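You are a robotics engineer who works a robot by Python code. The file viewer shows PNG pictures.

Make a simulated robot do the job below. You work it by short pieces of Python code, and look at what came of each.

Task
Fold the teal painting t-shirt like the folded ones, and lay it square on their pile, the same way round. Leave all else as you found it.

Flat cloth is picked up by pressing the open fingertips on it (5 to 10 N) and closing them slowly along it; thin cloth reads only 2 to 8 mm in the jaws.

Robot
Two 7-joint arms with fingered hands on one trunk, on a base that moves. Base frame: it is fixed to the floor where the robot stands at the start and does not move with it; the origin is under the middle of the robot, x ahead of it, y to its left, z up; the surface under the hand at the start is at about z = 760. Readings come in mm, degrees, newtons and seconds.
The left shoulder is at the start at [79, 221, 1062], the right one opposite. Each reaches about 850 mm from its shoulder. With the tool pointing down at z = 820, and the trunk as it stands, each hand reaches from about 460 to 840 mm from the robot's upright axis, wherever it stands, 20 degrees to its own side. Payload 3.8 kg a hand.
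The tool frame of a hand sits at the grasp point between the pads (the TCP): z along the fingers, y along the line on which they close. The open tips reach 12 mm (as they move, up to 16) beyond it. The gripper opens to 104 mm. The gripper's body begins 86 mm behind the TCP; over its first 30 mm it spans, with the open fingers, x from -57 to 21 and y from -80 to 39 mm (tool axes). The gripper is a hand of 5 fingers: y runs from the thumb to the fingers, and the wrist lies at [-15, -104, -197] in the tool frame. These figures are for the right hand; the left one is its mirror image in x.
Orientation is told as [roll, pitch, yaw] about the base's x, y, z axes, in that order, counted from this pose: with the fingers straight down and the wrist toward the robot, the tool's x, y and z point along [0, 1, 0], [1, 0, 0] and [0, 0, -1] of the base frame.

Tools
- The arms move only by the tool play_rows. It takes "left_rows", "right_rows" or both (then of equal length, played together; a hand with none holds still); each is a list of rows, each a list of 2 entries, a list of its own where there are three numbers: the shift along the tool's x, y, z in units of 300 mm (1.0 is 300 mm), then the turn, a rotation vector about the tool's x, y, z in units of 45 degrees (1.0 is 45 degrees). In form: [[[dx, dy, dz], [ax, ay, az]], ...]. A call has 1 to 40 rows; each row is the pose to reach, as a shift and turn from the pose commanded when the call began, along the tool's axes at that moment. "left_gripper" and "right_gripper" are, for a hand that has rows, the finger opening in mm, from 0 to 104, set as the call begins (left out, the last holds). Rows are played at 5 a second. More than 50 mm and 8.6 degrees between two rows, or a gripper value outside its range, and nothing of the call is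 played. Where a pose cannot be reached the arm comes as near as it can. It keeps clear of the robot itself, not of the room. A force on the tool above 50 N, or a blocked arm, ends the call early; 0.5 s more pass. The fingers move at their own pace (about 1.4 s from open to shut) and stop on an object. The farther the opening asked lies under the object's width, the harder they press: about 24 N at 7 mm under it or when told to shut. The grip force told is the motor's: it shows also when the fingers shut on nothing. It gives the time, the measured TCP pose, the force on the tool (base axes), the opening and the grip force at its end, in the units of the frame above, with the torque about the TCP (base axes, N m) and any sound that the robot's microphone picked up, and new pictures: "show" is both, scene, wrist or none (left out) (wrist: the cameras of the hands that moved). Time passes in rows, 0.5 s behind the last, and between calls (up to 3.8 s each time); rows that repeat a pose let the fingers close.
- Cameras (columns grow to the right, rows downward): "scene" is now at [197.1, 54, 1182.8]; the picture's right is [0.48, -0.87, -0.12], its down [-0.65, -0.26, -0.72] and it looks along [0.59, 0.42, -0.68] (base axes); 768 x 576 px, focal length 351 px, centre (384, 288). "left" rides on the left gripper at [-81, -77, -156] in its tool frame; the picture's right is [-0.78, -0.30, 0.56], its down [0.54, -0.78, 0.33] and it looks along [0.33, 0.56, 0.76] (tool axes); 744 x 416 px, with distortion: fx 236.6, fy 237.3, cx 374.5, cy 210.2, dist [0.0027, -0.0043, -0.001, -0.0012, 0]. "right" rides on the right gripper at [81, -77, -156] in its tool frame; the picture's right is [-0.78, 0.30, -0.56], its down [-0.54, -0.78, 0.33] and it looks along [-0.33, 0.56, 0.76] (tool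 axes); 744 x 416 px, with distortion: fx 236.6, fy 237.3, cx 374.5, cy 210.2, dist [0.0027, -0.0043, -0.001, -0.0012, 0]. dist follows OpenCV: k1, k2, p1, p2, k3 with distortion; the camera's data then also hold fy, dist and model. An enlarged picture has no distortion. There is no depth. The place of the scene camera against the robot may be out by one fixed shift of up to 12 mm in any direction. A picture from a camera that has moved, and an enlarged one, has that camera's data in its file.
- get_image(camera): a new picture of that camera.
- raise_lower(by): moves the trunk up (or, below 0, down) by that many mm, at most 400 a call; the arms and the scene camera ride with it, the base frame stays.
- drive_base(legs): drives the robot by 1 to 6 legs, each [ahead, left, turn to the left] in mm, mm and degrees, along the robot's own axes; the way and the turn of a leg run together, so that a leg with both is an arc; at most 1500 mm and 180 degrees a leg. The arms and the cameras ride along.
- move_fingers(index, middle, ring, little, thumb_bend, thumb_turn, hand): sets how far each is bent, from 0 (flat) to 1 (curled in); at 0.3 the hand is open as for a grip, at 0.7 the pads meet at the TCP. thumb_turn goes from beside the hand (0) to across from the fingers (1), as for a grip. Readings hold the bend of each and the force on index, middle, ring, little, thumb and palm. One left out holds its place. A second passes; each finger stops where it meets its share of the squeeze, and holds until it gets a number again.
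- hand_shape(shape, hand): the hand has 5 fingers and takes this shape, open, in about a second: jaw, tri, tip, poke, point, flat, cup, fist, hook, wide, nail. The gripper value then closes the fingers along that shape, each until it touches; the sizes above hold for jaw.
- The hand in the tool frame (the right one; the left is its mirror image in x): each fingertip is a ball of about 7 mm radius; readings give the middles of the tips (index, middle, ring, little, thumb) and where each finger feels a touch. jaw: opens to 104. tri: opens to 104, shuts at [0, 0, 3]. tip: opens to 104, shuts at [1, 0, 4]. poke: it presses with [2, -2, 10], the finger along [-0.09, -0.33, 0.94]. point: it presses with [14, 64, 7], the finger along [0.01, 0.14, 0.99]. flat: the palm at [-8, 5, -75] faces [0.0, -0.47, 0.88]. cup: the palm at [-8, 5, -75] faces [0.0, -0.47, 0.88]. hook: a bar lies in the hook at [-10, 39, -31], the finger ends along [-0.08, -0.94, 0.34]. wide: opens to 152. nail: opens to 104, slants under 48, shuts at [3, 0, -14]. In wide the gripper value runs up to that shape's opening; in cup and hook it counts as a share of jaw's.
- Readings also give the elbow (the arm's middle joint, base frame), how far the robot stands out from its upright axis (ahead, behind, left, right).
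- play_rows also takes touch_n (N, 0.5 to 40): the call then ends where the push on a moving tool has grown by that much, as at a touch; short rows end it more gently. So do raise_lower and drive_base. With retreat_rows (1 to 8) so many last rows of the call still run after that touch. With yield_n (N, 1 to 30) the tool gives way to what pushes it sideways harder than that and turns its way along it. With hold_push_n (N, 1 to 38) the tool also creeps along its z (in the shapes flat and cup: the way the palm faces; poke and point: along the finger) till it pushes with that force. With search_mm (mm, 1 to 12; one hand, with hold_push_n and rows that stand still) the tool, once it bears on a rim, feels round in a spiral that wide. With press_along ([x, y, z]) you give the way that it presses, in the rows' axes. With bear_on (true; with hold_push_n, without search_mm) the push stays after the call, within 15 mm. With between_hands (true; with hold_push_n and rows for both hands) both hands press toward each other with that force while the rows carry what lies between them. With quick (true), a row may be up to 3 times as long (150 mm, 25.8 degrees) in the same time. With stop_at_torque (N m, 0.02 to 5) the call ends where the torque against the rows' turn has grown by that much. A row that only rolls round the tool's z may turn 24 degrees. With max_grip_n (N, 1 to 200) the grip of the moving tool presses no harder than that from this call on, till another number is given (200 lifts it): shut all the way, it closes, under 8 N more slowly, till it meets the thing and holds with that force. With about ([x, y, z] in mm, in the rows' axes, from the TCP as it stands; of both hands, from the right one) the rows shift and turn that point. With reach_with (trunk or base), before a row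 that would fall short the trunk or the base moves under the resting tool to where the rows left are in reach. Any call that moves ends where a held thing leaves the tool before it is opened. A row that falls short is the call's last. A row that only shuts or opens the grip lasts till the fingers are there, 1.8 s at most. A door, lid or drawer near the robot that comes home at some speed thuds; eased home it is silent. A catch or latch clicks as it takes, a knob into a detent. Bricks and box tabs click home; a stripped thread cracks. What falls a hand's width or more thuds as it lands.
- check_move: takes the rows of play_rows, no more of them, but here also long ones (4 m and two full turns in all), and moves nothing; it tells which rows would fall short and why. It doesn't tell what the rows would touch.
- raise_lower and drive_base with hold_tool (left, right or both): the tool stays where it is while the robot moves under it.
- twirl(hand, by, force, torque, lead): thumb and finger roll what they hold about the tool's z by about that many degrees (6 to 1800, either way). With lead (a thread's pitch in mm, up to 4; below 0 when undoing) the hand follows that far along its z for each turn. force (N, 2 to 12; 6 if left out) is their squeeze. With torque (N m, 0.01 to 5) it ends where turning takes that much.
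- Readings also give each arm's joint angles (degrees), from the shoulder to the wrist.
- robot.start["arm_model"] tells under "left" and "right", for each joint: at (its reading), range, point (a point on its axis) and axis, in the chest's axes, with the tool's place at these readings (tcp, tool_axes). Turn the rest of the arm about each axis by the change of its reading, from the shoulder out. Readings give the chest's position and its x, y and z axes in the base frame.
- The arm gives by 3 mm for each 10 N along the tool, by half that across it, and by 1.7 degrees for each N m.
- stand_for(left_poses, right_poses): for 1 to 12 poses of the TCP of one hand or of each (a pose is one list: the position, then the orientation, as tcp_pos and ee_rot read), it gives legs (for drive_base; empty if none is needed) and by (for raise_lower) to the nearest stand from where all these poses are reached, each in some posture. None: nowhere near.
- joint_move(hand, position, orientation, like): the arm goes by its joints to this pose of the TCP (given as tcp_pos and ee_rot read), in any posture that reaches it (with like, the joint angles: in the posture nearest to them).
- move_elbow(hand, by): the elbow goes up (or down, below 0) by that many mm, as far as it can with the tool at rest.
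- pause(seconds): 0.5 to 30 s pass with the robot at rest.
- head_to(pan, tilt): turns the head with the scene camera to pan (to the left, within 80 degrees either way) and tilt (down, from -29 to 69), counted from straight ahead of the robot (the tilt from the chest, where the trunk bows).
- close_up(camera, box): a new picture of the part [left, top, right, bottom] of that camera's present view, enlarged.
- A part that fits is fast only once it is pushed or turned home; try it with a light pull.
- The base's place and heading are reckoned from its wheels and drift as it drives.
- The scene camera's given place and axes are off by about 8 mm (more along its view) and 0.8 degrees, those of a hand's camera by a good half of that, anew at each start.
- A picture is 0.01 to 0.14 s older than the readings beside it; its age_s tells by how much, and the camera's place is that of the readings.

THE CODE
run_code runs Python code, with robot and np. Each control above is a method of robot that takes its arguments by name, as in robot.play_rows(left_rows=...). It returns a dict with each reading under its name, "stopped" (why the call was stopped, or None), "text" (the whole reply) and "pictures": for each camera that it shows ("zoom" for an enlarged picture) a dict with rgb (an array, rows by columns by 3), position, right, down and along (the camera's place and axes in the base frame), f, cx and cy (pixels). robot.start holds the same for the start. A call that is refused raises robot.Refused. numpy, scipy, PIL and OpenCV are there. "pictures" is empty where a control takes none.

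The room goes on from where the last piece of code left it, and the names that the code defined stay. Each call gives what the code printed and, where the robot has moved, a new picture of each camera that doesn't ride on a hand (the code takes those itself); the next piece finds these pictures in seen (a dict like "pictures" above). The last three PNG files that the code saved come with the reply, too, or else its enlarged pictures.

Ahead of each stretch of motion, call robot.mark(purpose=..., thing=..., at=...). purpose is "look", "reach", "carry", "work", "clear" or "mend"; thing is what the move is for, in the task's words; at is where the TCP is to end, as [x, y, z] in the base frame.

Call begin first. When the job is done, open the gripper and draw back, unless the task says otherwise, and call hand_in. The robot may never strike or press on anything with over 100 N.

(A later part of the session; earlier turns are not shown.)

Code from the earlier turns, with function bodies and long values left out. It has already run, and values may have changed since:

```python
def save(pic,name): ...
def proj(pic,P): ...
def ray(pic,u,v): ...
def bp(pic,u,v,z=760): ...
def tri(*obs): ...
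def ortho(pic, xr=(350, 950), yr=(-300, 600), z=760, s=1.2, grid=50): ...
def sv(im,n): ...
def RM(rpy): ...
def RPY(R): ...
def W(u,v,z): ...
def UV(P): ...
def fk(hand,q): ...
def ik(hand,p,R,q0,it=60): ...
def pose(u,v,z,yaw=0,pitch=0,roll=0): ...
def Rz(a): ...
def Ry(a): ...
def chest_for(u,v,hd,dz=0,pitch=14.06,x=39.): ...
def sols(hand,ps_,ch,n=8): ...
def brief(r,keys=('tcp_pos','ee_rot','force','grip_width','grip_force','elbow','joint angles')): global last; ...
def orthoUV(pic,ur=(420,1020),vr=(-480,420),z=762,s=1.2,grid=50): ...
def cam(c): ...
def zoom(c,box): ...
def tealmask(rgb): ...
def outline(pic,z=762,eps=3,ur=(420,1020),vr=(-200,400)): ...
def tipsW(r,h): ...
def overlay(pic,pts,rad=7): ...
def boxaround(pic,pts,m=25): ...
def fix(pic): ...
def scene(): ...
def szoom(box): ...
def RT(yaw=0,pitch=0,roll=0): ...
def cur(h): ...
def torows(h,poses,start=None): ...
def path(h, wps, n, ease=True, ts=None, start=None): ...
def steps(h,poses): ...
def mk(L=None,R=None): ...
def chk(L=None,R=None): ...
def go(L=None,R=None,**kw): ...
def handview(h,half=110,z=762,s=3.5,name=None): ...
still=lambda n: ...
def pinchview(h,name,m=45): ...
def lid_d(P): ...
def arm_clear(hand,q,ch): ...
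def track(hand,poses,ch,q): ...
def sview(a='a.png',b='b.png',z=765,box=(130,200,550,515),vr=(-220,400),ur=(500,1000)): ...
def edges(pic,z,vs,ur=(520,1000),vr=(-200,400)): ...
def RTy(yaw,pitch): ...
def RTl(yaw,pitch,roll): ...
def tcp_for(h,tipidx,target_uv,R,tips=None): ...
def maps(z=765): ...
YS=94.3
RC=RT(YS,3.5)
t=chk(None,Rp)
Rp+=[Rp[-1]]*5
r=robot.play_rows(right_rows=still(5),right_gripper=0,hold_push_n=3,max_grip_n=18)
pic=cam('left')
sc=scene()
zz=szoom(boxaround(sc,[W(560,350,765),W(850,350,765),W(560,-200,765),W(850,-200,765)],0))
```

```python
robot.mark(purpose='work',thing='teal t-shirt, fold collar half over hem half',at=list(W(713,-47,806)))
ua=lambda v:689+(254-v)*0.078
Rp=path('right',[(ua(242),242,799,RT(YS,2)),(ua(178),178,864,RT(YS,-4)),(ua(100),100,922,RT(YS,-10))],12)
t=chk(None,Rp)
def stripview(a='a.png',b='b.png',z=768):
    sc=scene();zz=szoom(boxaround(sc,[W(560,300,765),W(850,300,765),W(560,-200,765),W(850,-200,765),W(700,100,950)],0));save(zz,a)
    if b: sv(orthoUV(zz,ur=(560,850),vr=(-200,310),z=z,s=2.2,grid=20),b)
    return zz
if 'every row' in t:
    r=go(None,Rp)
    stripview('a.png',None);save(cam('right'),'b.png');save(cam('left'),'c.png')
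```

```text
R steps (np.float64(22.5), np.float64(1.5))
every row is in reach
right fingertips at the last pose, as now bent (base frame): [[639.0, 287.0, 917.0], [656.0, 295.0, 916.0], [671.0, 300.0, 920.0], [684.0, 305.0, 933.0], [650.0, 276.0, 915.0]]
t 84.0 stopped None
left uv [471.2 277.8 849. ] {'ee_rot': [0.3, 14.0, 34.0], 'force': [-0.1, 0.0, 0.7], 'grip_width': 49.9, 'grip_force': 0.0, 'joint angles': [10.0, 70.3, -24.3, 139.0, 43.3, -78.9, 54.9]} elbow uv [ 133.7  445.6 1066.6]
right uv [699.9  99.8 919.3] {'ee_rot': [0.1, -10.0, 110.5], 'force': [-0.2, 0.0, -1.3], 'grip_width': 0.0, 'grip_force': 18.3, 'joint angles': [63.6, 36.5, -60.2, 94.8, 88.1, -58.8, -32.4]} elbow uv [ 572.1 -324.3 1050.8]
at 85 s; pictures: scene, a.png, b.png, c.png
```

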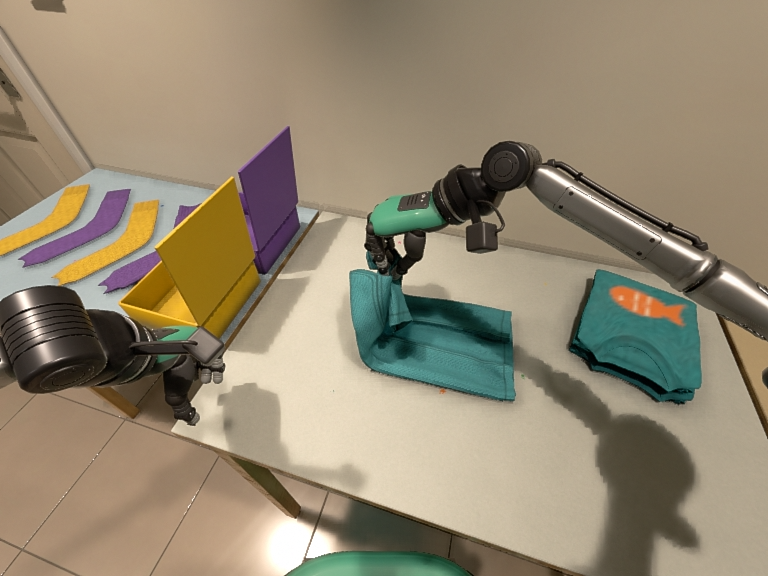

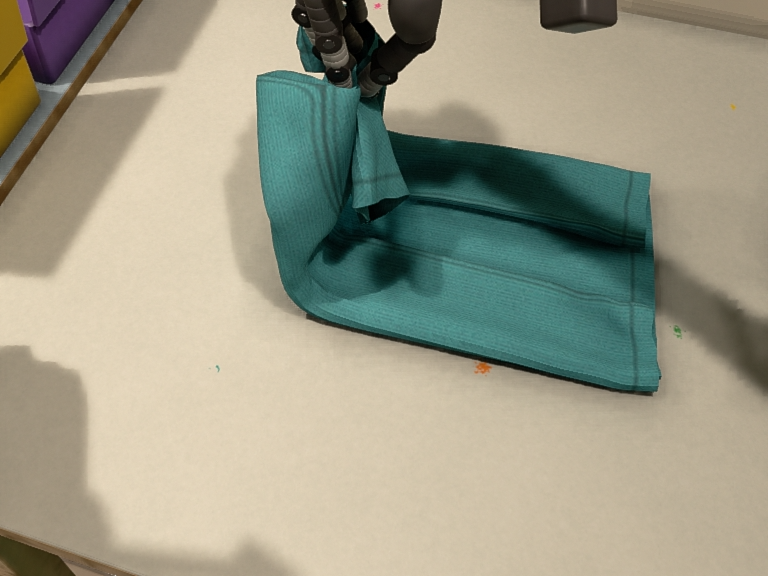

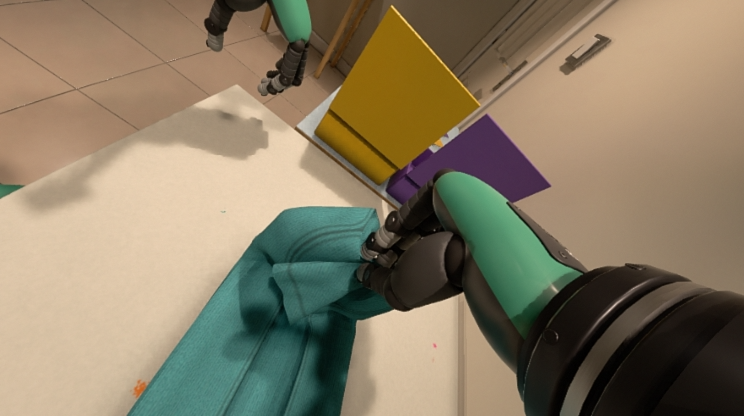

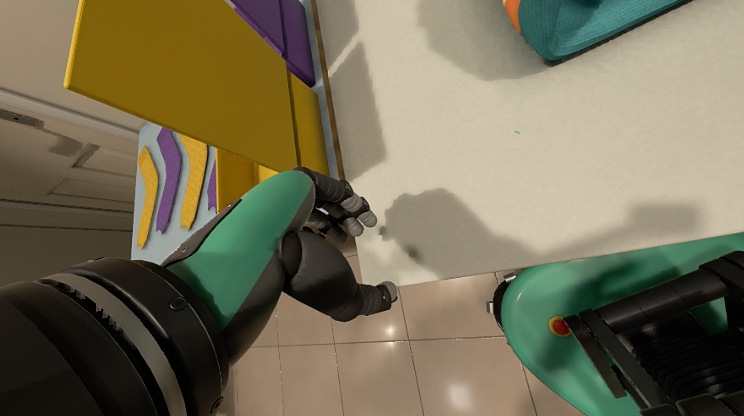

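```python
Rp=path('right',[(ua(22),22,880,RT(YS,-18)),(ua(-45),-45,812,RT(YS,-25))],11)
t=chk(None,Rp)
if 'every row' in t:
    r=go(None,Rp)
    zz=stripview('a.png','b.png');save(cam('right'),'c.png')
```

```text
R steps (np.float64(20.1), np.float64(1.7))
every row is in reach
right fingertips at the last pose, as now bent (base frame): [[691.0, 153.0, 810.0], [708.0, 162.0, 810.0], [724.0, 165.0, 812.0], [738.0, 166.0, 826.0], [702.0, 143.0, 804.0]]
t 87.6 stopped None
left uv [471.1 277.7 849.1] {'ee_rot': [0.3, 14.0, 34.0], 'force': [-0.3, 0.6, -0.3], 'grip_width': 49.9, 'grip_force': 0.2, 'joint angles': [10.0, 70.3, -24.3, 139.1, 43.3, -78.9, 55.0]} elbow uv [ 133.7  445.6 1066.6]
right uv [716.  -46.7 813.9] {'ee_rot': [-0.1, -25.0, 110.4], 'force': [-1.0, -0.3, 0.4], 'grip_width': 0.0, 'grip_force': 18.3, 'joint angles': [34.5, 52.9, -44.0, 89.6, 118.8, -52.4, -79.2]} elbow uv [ 490.9 -422.9 1014.7]
at 88 s; pictures: scene, a.png, b.png, c.png
```

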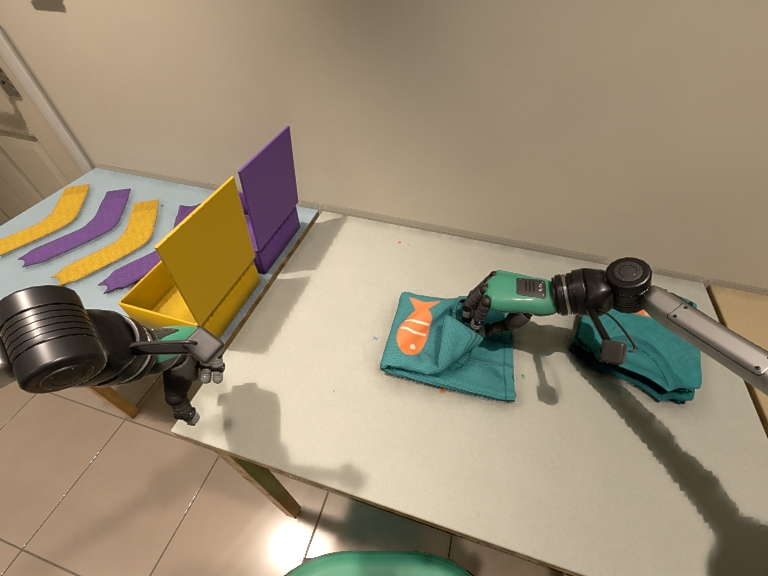

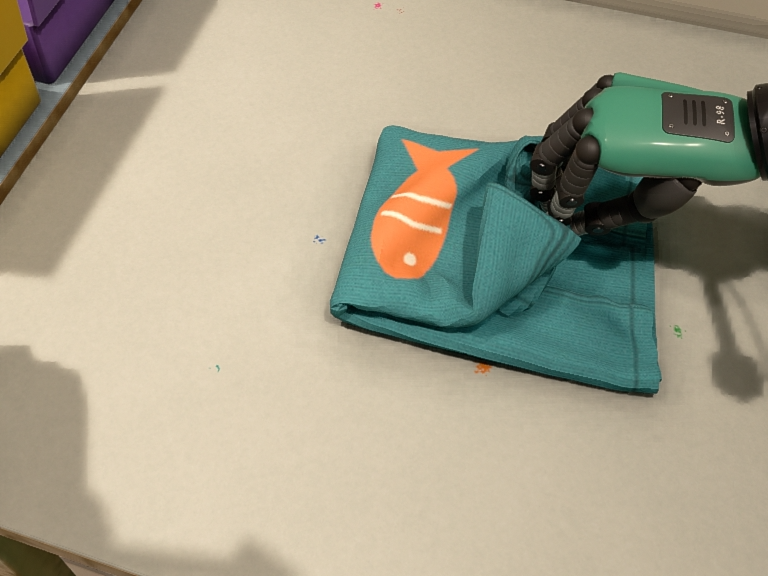

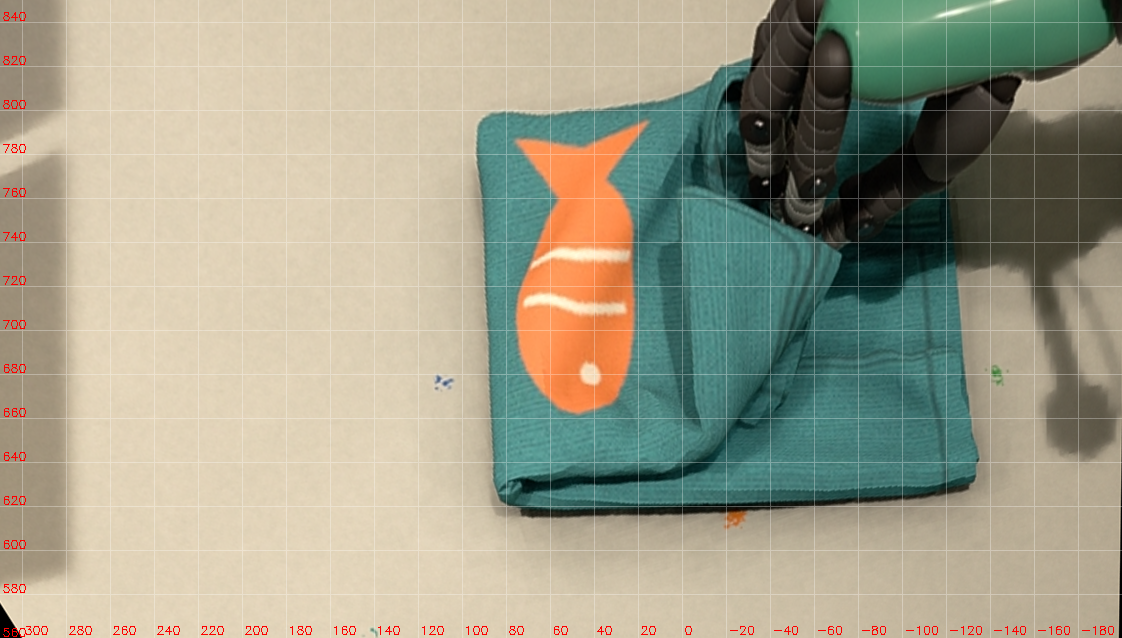

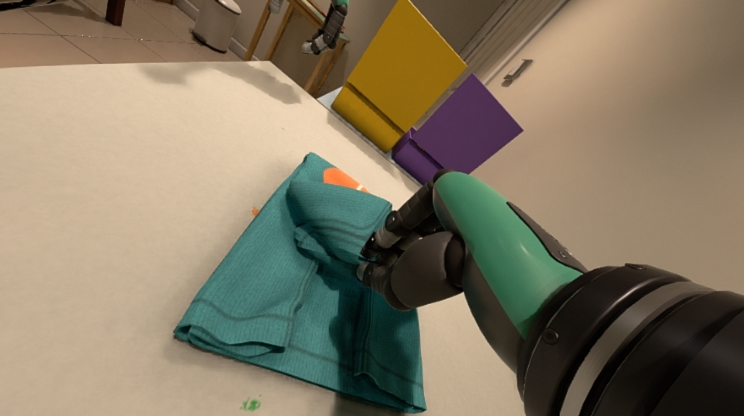

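```python
robot.mark(purpose='clear',thing='teal t-shirt, collar',at=list(W(720,-120,850)))
Rp=path('right',[(ua(-70),-70,813,RT(YS,-25)),(ua(-100),-100,822,RT(YS,-20)),(ua(-122),-122,850,RT(YS,-10))],7)
t=chk(None,Rp)
if 'every row' in t:
    r=go(None,Rp,right_gripper=44,max_grip_n=200)
    zz=stripview('a.png','b.png');save(cam('right'),'c.png')
```

```text
R steps (np.float64(19.0), np.float64(3.6))
every row is in reach
right fingertips at the last pose, as now bent (base frame): [[715.0, 81.0, 846.0], [733.0, 88.0, 845.0], [748.0, 93.0, 849.0], [761.0, 98.0, 862.0], [726.0, 70.0, 844.0]]
t 90.2 stopped None
left uv [471.1 277.6 849.1] {'ee_rot': [0.3, 14.0, 34.0], 'force': [-0.3, -0.6, -0.7], 'grip_width': 49.9, 'grip_force': 0.1, 'joint angles': [10.0, 70.2, -24.4, 138.9, 43.1, -78.8, 54.9]} elbow uv [ 133.7  445.6 1066.6]
right uv [ 716.5 -119.   849.6] {'ee_rot': [-0.2, -10.0, 110.7], 'force': [-0.1, 0.2, 0.1], 'grip_width': 44.6, 'grip_force': 0.1, 'joint angles': [40.1, 65.3, -45.8, 98.9, 110.1, -58.1, -65.3]} elbow uv [ 485.9 -458.9 1069.2]
at 90 s; pictures: scene, a.png, b.png, c.png
```

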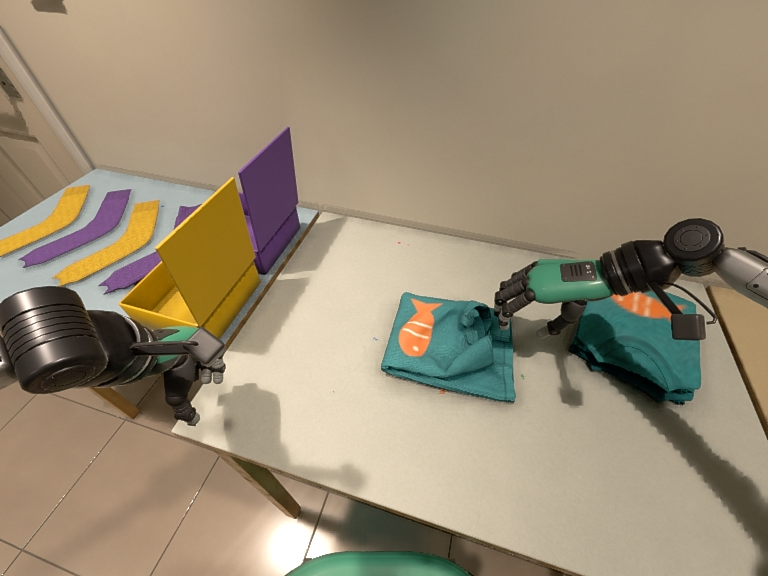

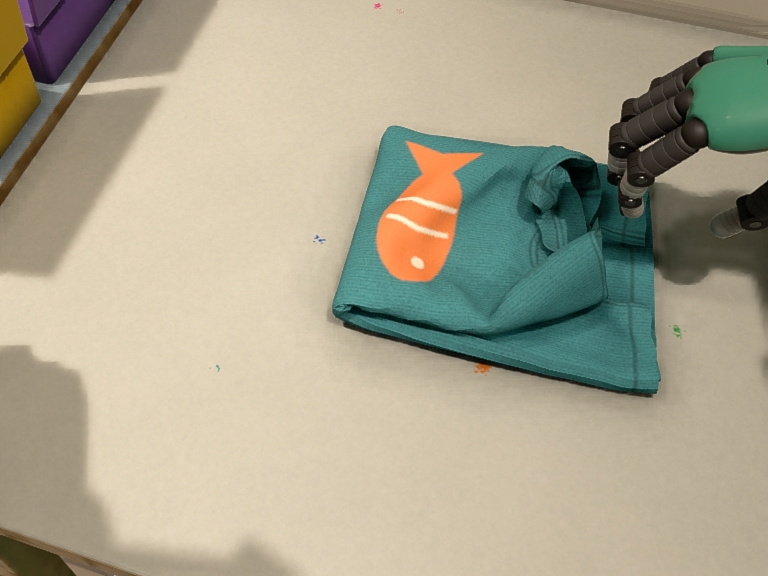

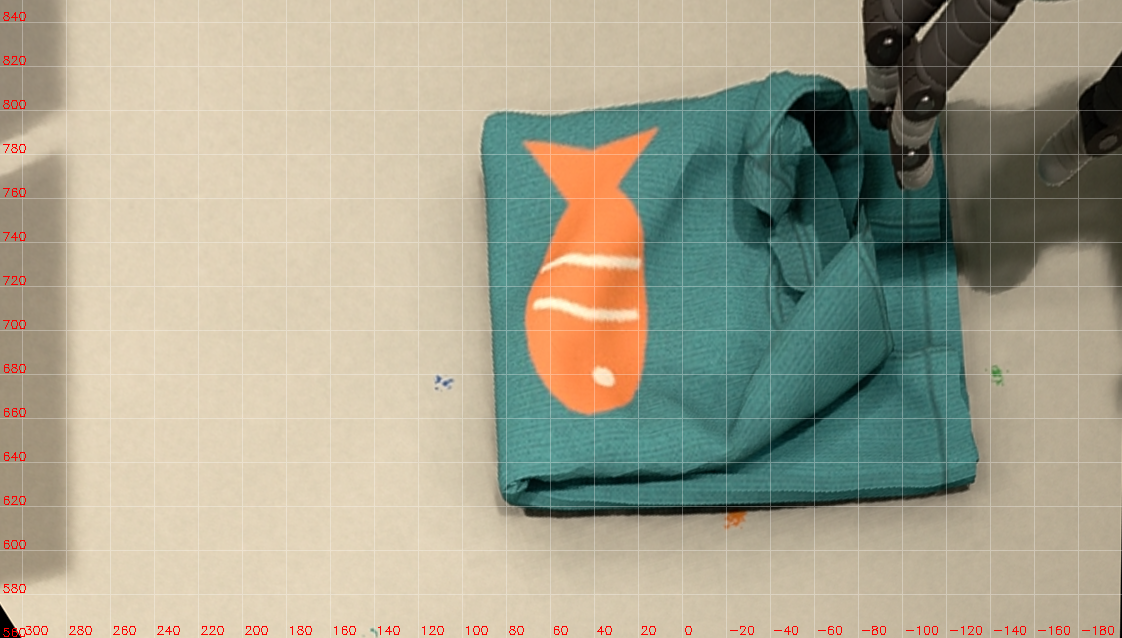

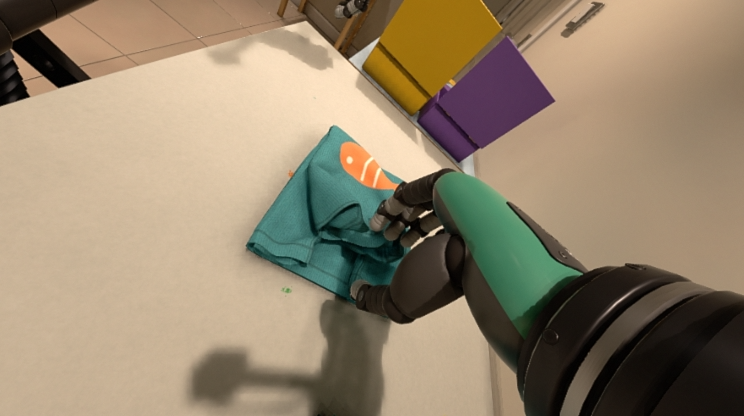

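```python
sc=scene();zA=szoom([435,290,525,385]);save(zA,'a.png')
pic=cam('right');zB=zoom('right',[290,170,420,290]);save(zB,'b.png')
print(zA['rgb'].shape,zB['rgb'].shape)
```

```text
(576, 768, 3) (417, 744, 3)
at 90 s; pictures: a.png, b.png
```

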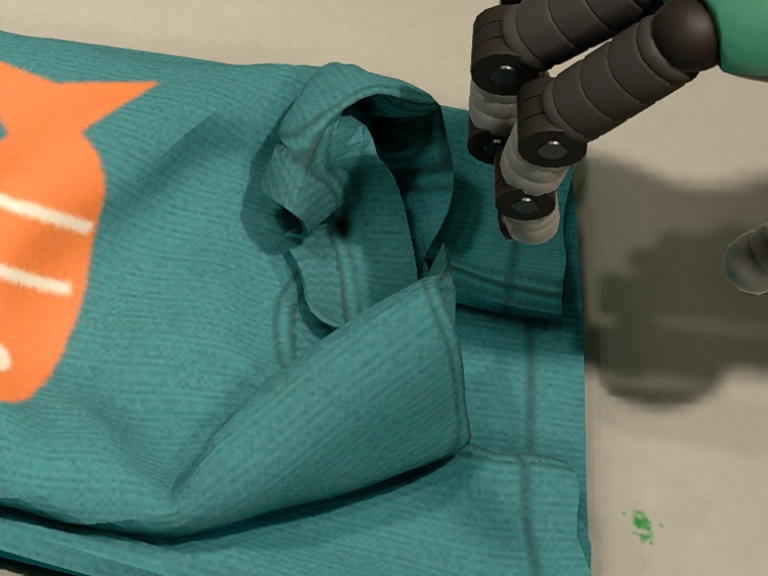

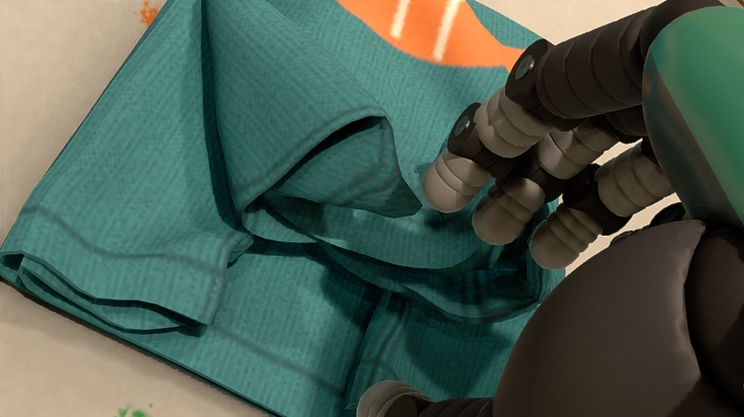

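```python
for k,(a,b) in {'near shoulder corner':((438,280),(385,113)),'seam corner':((470,443),(243,212)),'neck tip?':((445,247),(420,210)),'stripe1':((90,227),(437,57)),'stripe2':((68,290),(397,37)),'cone root':((172,495),(205,0)),'near flap hem':((578,462),(210,322)),'far flap hem':((562,318),(352,397))}.items():
    P,e=tri((zA,*a),(zB,*b));print(k,UV(P),np.round(e,1))
for k,a in {'front neck':(295,330),'tail edge':(305,290),'tail edge2':(335,327),'far tip':(290,235),'far corner':(265,185),'far top':(335,65),'far outer':(445,110),'crease':(412,250)}.items():
    print(k,[UV(bp(zA,*a,z)).round().tolist() for z in(780,795,810)])
print(last['right_fingertips'])
```

```text
near shoulder corner [690.6 -72.  838.7] [0.2 0.2]
seam corner [678.4 -91.9 790.9] [1.7 1.7]
neck tip? [718.2 -75.3 818.5] [1.3 1.3]
stripe1 [714.   18.4 792.9] [0.9 0.9]
stripe2 [697.   20.3 785.8] [1.8 1.8]
cone root [637.3 -22.2 784.9] [3.8 3.8]
near flap hem [ 687.2 -121.4  782. ] [1.8 1.8]
far flap hem [ 736.3 -115.1  777.4] [2.2 2.2]
front neck [[705.0, -44.0, 780.0], [695.0, -43.0, 795.0], [684.0, -42.0, 810.0]]
tail edge [[719.0, -44.0, 780.0], [709.0, -43.0, 795.0], [698.0, -42.0, 810.0]]
tail edge2 [[709.0, -54.0, 780.0], [699.0, -53.0, 795.0], [689.0, -52.0, 810.0]]
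far tip [[737.0, -37.0, 780.0], [726.0, -36.0, 795.0], [714.0, -36.0, 810.0]]
far corner [[753.0, -27.0, 780.0], [741.0, -27.0, 795.0], [729.0, -26.0, 810.0]]
far top [[805.0, -41.0, 780.0], [792.0, -40.0, 795.0], [779.0, -39.0, 810.0]]
far outer [[798.0, -75.0, 780.0], [785.0, -73.0, 795.0], [772.0, -71.0, 810.0]]
crease [[742.0, -72.0, 780.0], [731.0, -70.0, 795.0], [720.0, -68.0, 810.0]]
[[6.4, 29.1, 4.0], [-11.3, 29.2, 4.2], [-28.7, 29.5, 0.5], [-42.7, 31.2, -13.0], [0.3, -29.0, 3.1]]
at 90 s; pictures: none, as the robot has not moved
```

```python
robot.mark(purpose='work',thing='teal t-shirt, open out collar and shoulders',at=list(W(722,-125,835)))
Rp=path('right',[(716,-60,872,RT(62,-4)),(712,8,850,RT(18,0)),(711,14,808,RT(4,0))],15,ease=False,ts=[0,0.38,0.8,1])
t=chk(None,Rp)
if 'every row' in t:
    r=go(None,Rp,right_gripper=12)
    zA=szoom([415,280,525,390]);save(zA,'a.png');pinchview('right','b.png',m=70);print(UV(tipsW(r,'right')))
```

```text
R steps (np.float64(17.3), np.float64(7.6))
every row is in reach
right fingertips at the last pose, as now bent (base frame): [[703.0, 226.0, 804.0], [709.0, 210.0, 804.0], [716.0, 195.0, 808.0], [722.0, 181.0, 821.0], [650.0, 200.0, 805.0]]
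t 93.7 stopped None
left uv [471.2 277.7 849.1] {'ee_rot': [0.3, 14.0, 34.0], 'force': [-0.5, 0.6, -0.5], 'grip_width': 49.9, 'grip_force': 0.0, 'joint angles': [10.0, 70.3, -24.3, 139.0, 43.2, -78.9, 54.9]} elbow uv [ 133.7  445.6 1066.6]
right uv [709.1  14.2 808.2] {'ee_rot': [-0.2, 0.3, 20.6], 'force': [-0.8, 0.5, 0.0], 'grip_width': 11.8, 'grip_force': 0.1, 'joint angles': [44.4, 33.5, -60.9, 109.0, 13.9, -87.4, 72.7]} elbow uv [ 521.8 -325.2  981.8]
[[721.8  20.7 804. ]
 [723.2   5.2 803.8]
 [724.7 -12.8 808. ]
 [727.7 -27.1 820.5]
 [694.6  13.2 805.7]]
at 94 s; pictures: scene, a.png, b.png
```

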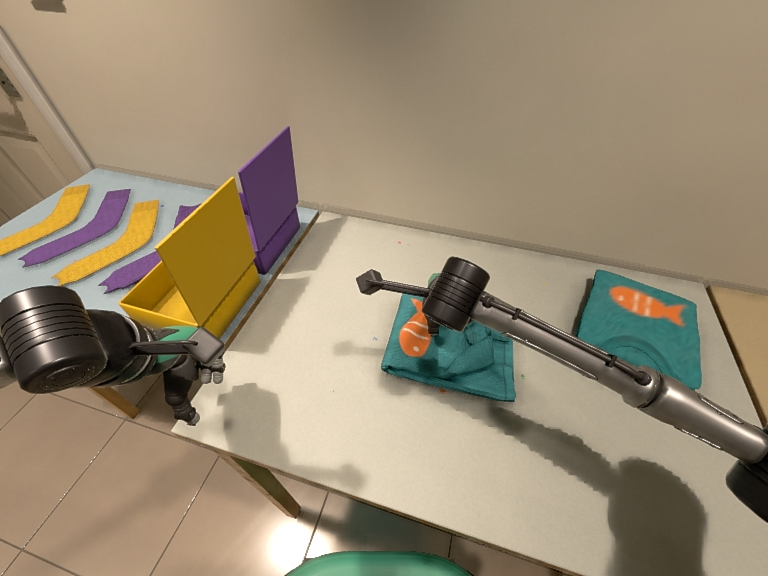

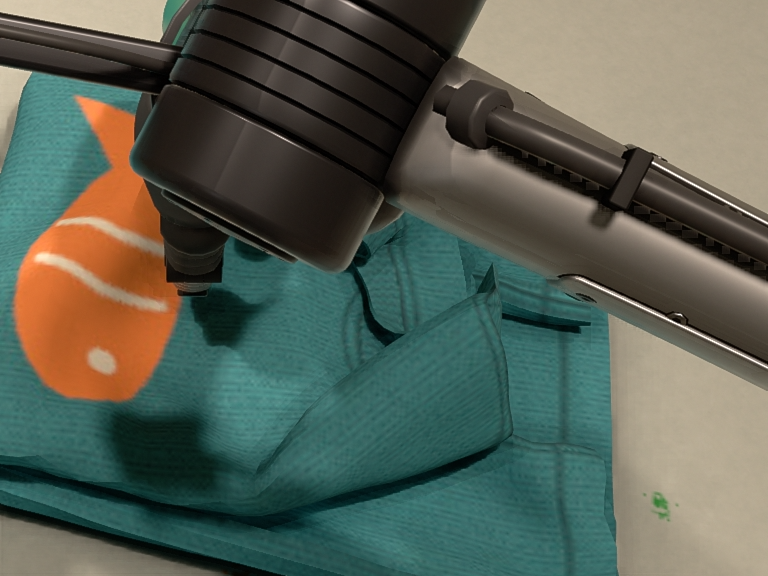

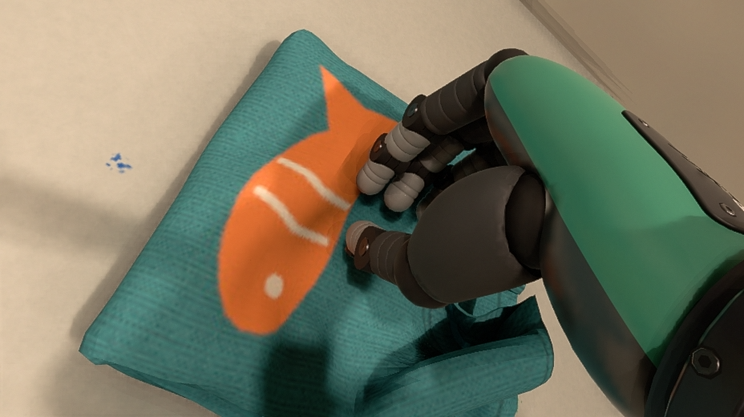

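```python
zB=zoom('right',boxaround(cam('right'),[np.array(last['right_tcp_pos'])],112))
print(UV(tri((zA,165,307),(zB,326,243))[0]),UV(tri((zA,101,360),(zB,274,286))[0]))
RS=RT(4,0)
Rp=[(W(*x),RS) for x in[(711,-8,804),(713,-30,802),(715,-48,801),(717,-64,801),(718,-78,801),(720,-91,801),(721,-103,802),(722,-114,806),(722,-122,817),(722,-126,835)]]
t=chk(None,Rp)
if 'every row' in t:
    r=go(None,Rp,right_gripper=104)
    zz=stripview('a.png','b.png',z=780);pinchview('right','c.png',m=90)
```

```text
[692.5  18.7 787. ] [664.6  32.9 791.3]
R steps (np.float64(22.7), np.float64(0.5))
every row is in reach
right fingertips at the last pose, as now bent (base frame): [[739.0, 89.0, 830.0], [745.0, 73.0, 830.0], [752.0, 58.0, 834.0], [758.0, 44.0, 846.0], [716.0, 74.0, 831.0]]
t 96.2 stopped None
left uv [471.1 277.6 849. ] {'ee_rot': [0.3, 14.0, 34.0], 'force': [0.8, 0.2, 0.4], 'grip_width': 49.9, 'grip_force': 0.0, 'joint angles': [10.0, 70.3, -24.3, 139.1, 43.3, -78.9, 55.0]} elbow uv [ 133.7  445.6 1066.6]
right uv [ 722.9 -126.6  834.6] {'ee_rot': [-0.2, -0.4, 20.1], 'force': [0.4, 0.2, 0.6], 'grip_width': 96.4, 'grip_force': 0.1, 'joint angles': [36.6, 61.5, -51.0, 123.7, 25.4, -76.1, 70.8]} elbow uv [ 483.3 -449.1 1046.3]
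at 98 s; pictures: scene, a.png, b.png, c.png
```

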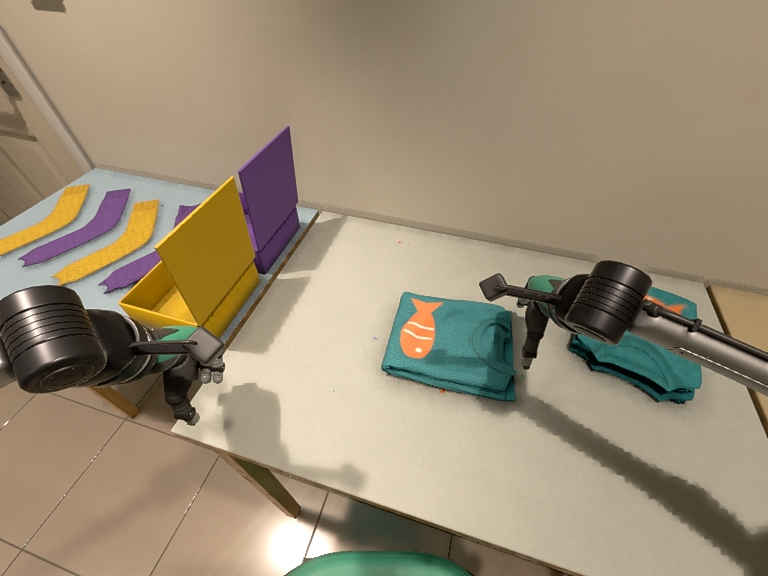

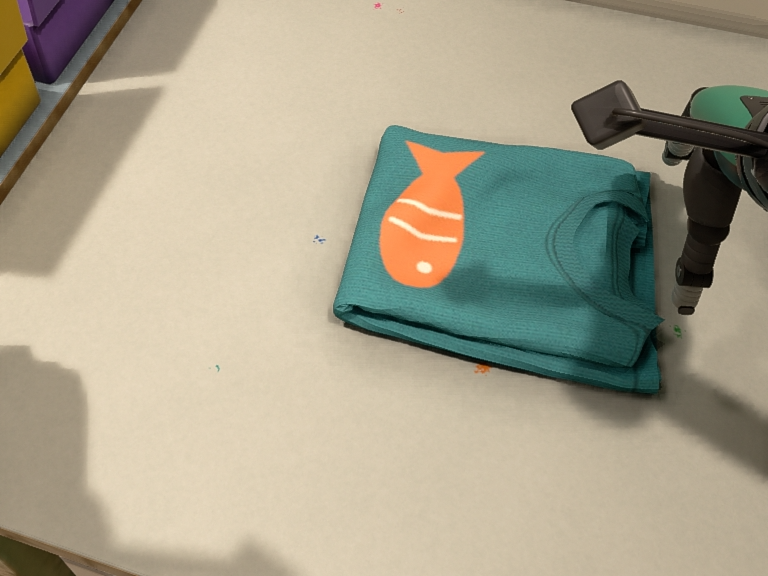

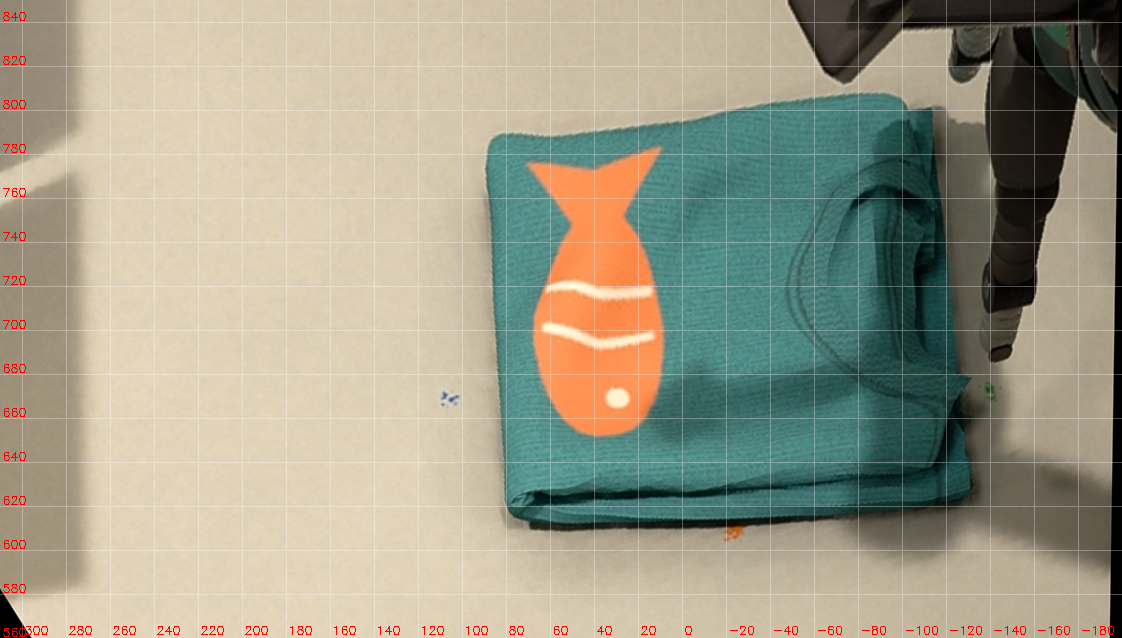

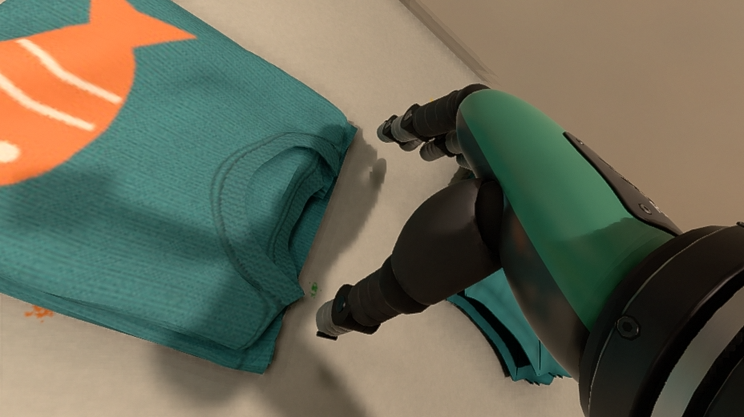

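```python
zA=szoom([465,295,535,385]);save(zA,'a.png')
pic=cam('right');zB=zoom('right',boxaround(pic,[W(650,-50,785),W(800,-50,785),W(650,-135,785),W(800,-135,785)],5));save(zB,'b.png')
```

```text
at 101 s; pictures: a.png, b.png
```

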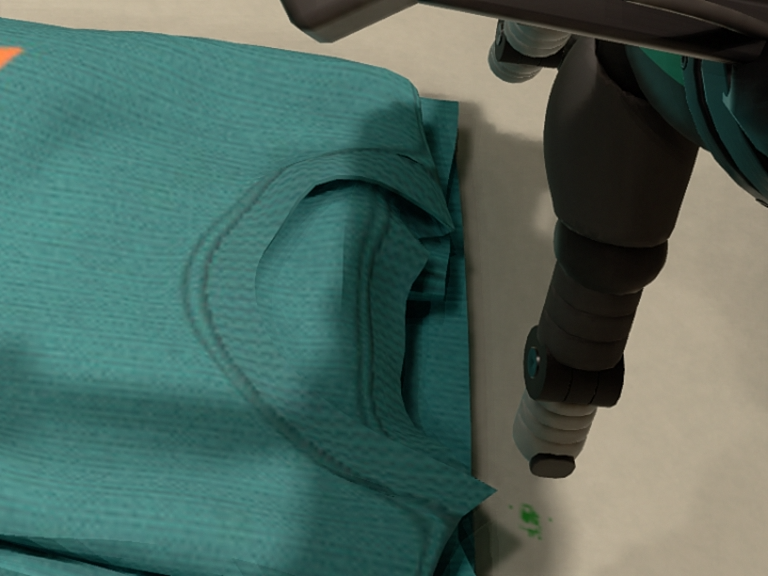

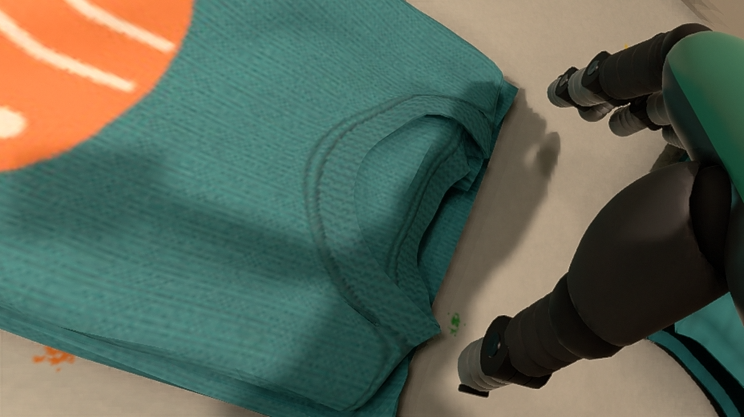

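```python
for k,(a,b) in {'near neck tip':((496,490),(440,333)),'far neck tip':((455,228),(487,160)),'back neck':((405,340),(425,235)),'front band':((257,295),(355,195)),'far band':((350,150),(425,97)),'far shoulder':((415,90),(503,80)),'hem far':((458,101),(518,88))}.items():
    P,e=tri((zA,*a),(zB,*b));print(k,UV(P),np.round(e,1))
sc=scene();zC=szoom([370,280,530,410]);save(zC,'a.png')
pic=cam('right');zD=zoom('right',boxaround(pic,[W(600,100,770),W(820,100,770),W(610,-140,770),W(820,-140,770)],5));save(zD,'b.png')
zE=szoom([560,260,720,410]);save(zE,'c.png')
```

```text
near neck tip [ 676.3 -131.3  783.8] [1. 1.]
far neck tip [ 753.  -115.4  785. ] [0.7 0.7]
back neck [ 701.8 -102.3  800.1] [0.3 0.3]
front band [697.5 -67.  809.3] [3.4 3.4]
far band [736.2 -74.1 827. ] [4.5 4.5]
far shoulder [783.2 -98.  802.9] [1.2 1.2]
hem far [ 803.9 -114.2  778.9] [0.9 0.9]
at 105 s; pictures: a.png, b.png, c.png
```

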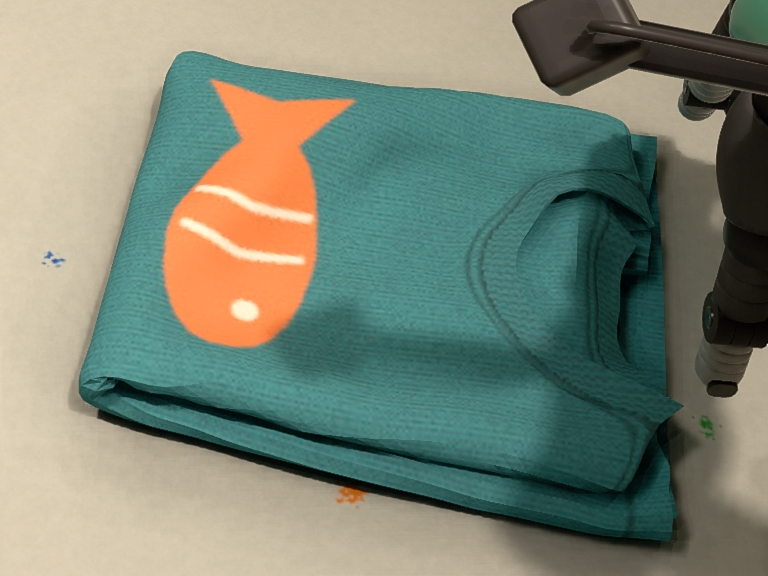

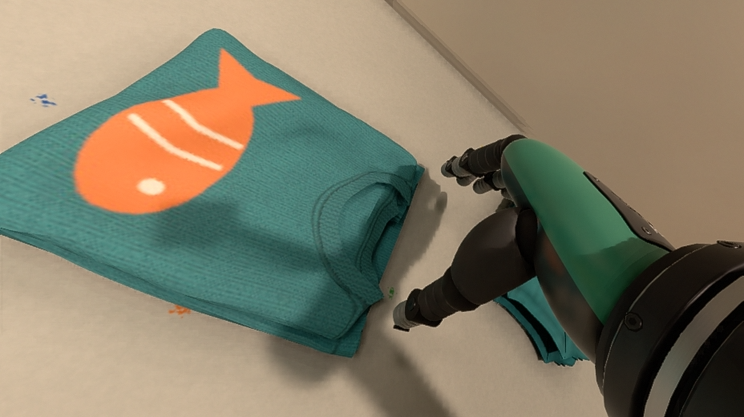

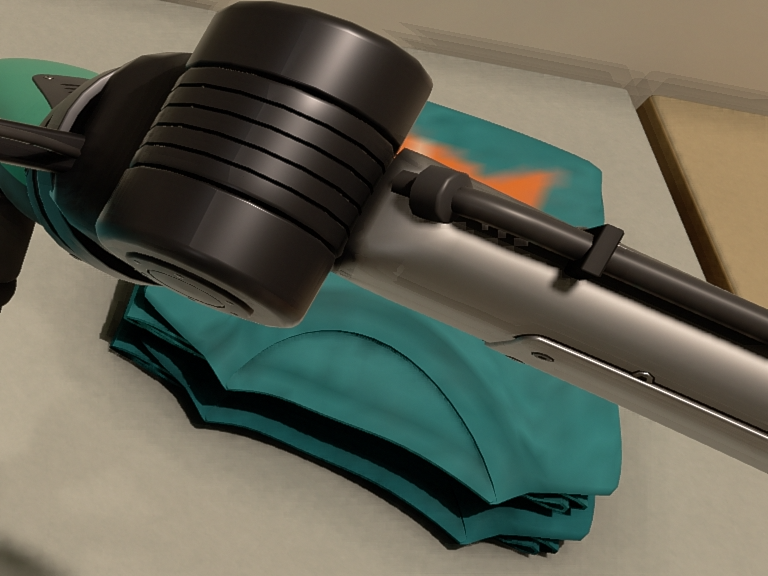

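```python
robot.mark(purpose='reach',thing='folded teal t-shirt, folded end',at=list(W(707,40,778)))
YD=93.5
Rp=path('right',[(718,-85,858,RT(30,0)),(709,20,848,RT(75,1)),(707,40,808,RT(YD,1.5))],14,ease=False,ts=[0,0.3,0.78,1])
t=chk(None,Rp)
if 'every row' in t:
    r=go(None,Rp,right_gripper=52)
    zr_=handview('right',z=778,name='a.png')
    zE=szoom([555,255,725,415]);save(zE,'b.png')
    sv(orthoUV(zE,ur=(660,1000),vr=(-500,-160),z=793,s=2.5,grid=20),'c.png')
```

```text
R steps (np.float64(18.4), np.float64(6.9))
every row is in reach
right fingertips at the last pose, as now bent (base frame): [[643.0, 286.0, 804.0], [658.0, 294.0, 804.0], [674.0, 300.0, 807.0], [689.0, 303.0, 826.0], [687.0, 178.0, 809.0]]
t 108.8 stopped None
left uv [471.1 277.6 849.1] {'ee_rot': [0.3, 14.0, 34.0], 'force': [0.1, 0.4, -0.3], 'grip_width': 49.9, 'grip_force': 0.1, 'joint angles': [10.0, 70.4, -24.2, 139.1, 43.3, -78.9, 55.0]} elbow uv [ 133.7  445.6 1066.6]
right uv [707.4  37.8 808.7] {'ee_rot': [0.4, 0.9, 109.4], 'force': [-0.4, -0.3, -1.0], 'grip_width': 51.0, 'grip_force': 0.1, 'joint angles': [54.7, 38.1, -61.1, 90.5, 79.5, -60.4, -37.2]} elbow uv [ 550.2 -337.  1022.7]
at 109 s; pictures: scene, a.png, b.png, c.png
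```

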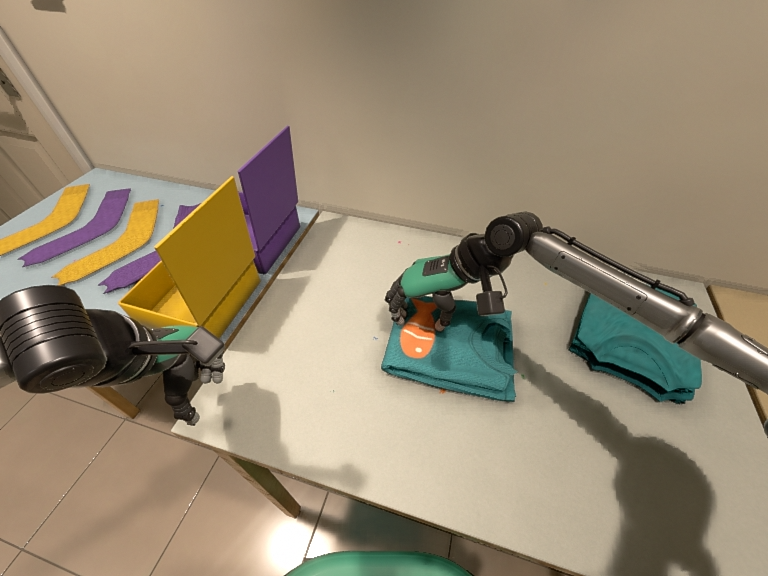

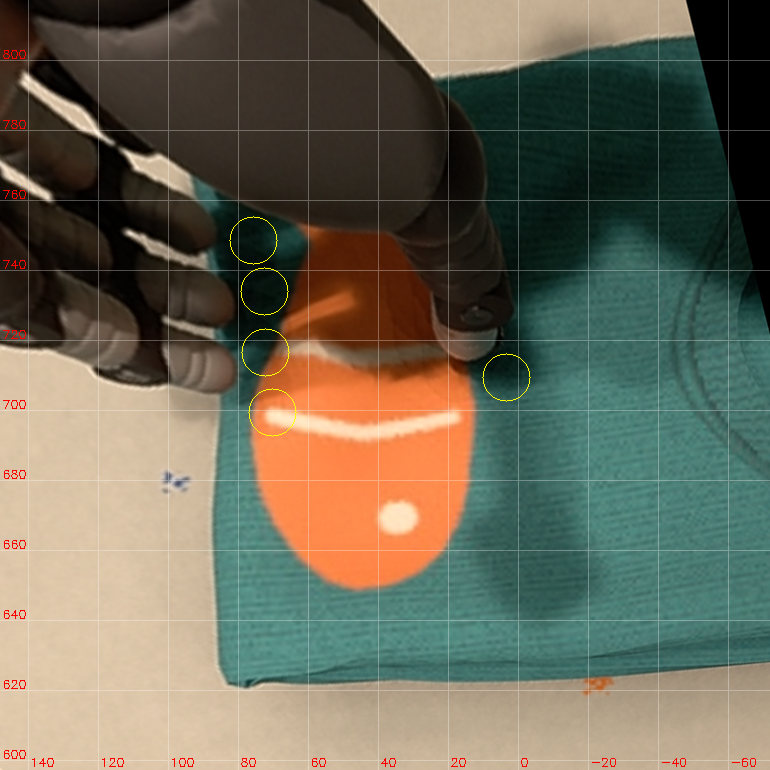

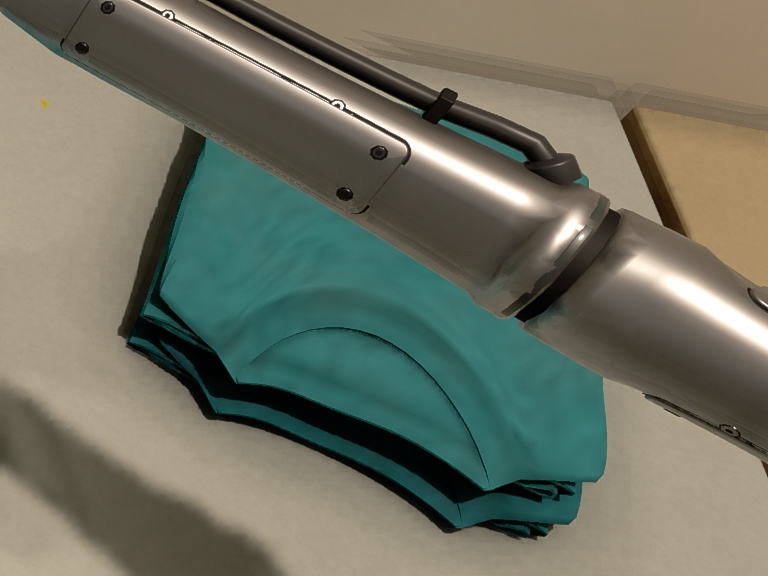

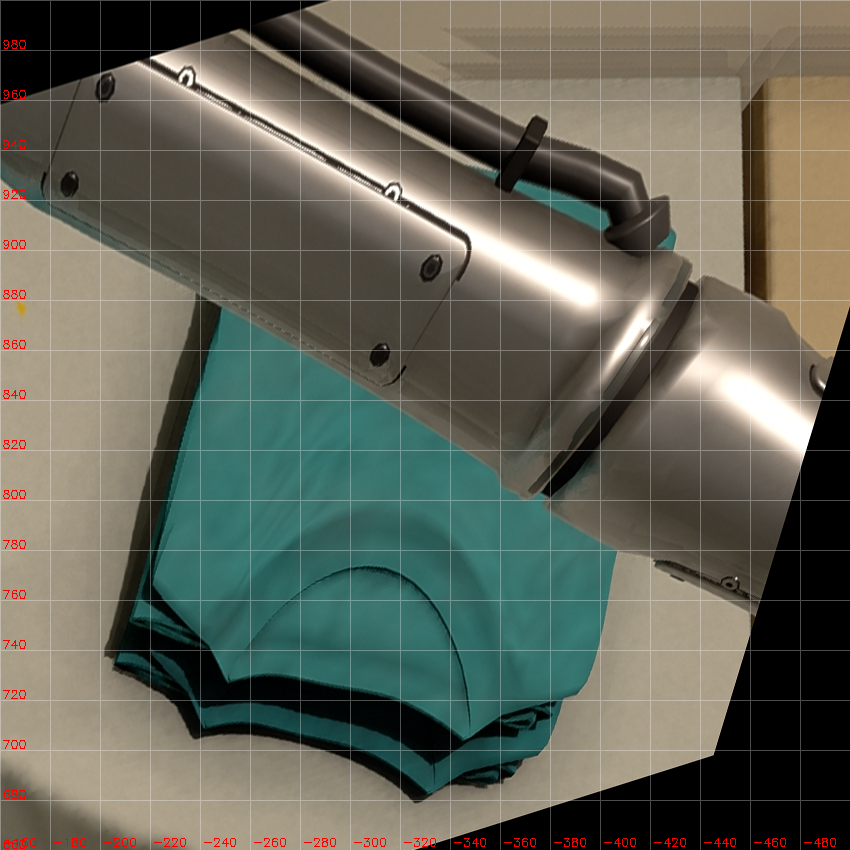

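```python
Rp=path('right',[(707,39,784,RT(YD,1.7))],3,ease=False);Rp+=[Rp[-1]]*5
r=go(None,Rp,hold_push_n=7);print(UV(tipsW(r,'right')),UV(r['right_torque'])*100)
if r['right_force'][2]>4:
    r=robot.play_rows(right_rows=still(8),right_gripper=0,hold_push_n=6,max_grip_n=16);brief(r);print(r['right_fingertips'])
    pinchview('right','a.png',m=75)
    zC=szoom([370,280,530,410]);save(zC,'b.png')
    sv(orthoUV(zC,ur=(560,850),vr=(-200,160),z=772,s=2.6,grid=20),'c.png')
```

```text
t 110.6 stopped None
left uv [470.5 277.4 849.3] {'ee_rot': [0.3, 14.0, 34.0], 'force': [1.2, -0.4, -0.6], 'grip_width': 49.9, 'grip_force': 0.2, 'joint angles': [10.0, 70.3, -24.3, 139.1, 43.3, -78.9, 55.0]} elbow uv [ 133.7  445.6 1066.6]
right uv [707.1  39.4 777.1] {'ee_rot': [-0.4, 1.8, 109.9], 'force': [-1.0, -1.3, 8.6], 'grip_width': 52.1, 'grip_force': 0.1, 'joint angles': [52.8, 36.3, -62.3, 87.2, 77.6, -58.0, -39.8]} elbow uv [ 546.4 -331.7 1007.9]
[[698.4  71.5 771.7]
 [715.6  73.7 771.8]
 [733.2  74.3 777. ]
 [747.3  77.7 788.9]
 [709.1   4.8 775.7]] [-4.6 -4.9 -4. ]
t 112.9 stopped None
left uv [470.6 277.6 849.2] {'ee_rot': [0.3, 14.0, 34.0], 'force': [-0.8, -0.1, -0.4], 'grip_width': 49.9, 'grip_force': 0.1, 'joint angles': [10.0, 70.4, -24.2, 139.1, 43.3, -78.9, 55.0]} elbow uv [ 133.7  445.6 1066.6]
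right uv [706.5  40.5 776.9] {'ee_rot': [-0.4, 1.9, 110.0], 'force': [-0.6, -0.1, 6.4], 'grip_width': 10.5, 'grip_force': 0.0, 'joint angles': [53.0, 36.2, -62.4, 87.2, 77.5, -58.2, -39.6]} elbow uv [ 546.6 -328.8 1014.1]
[[6.1, 3.5, 3.5], [-10.5, 4.7, 3.9], [-28.0, 2.6, 1.7], [-42.8, 3.2, -12.4], [0.1, -26.7, 3.5]]
at 114 s; pictures: scene, a.png, b.png, c.png
```

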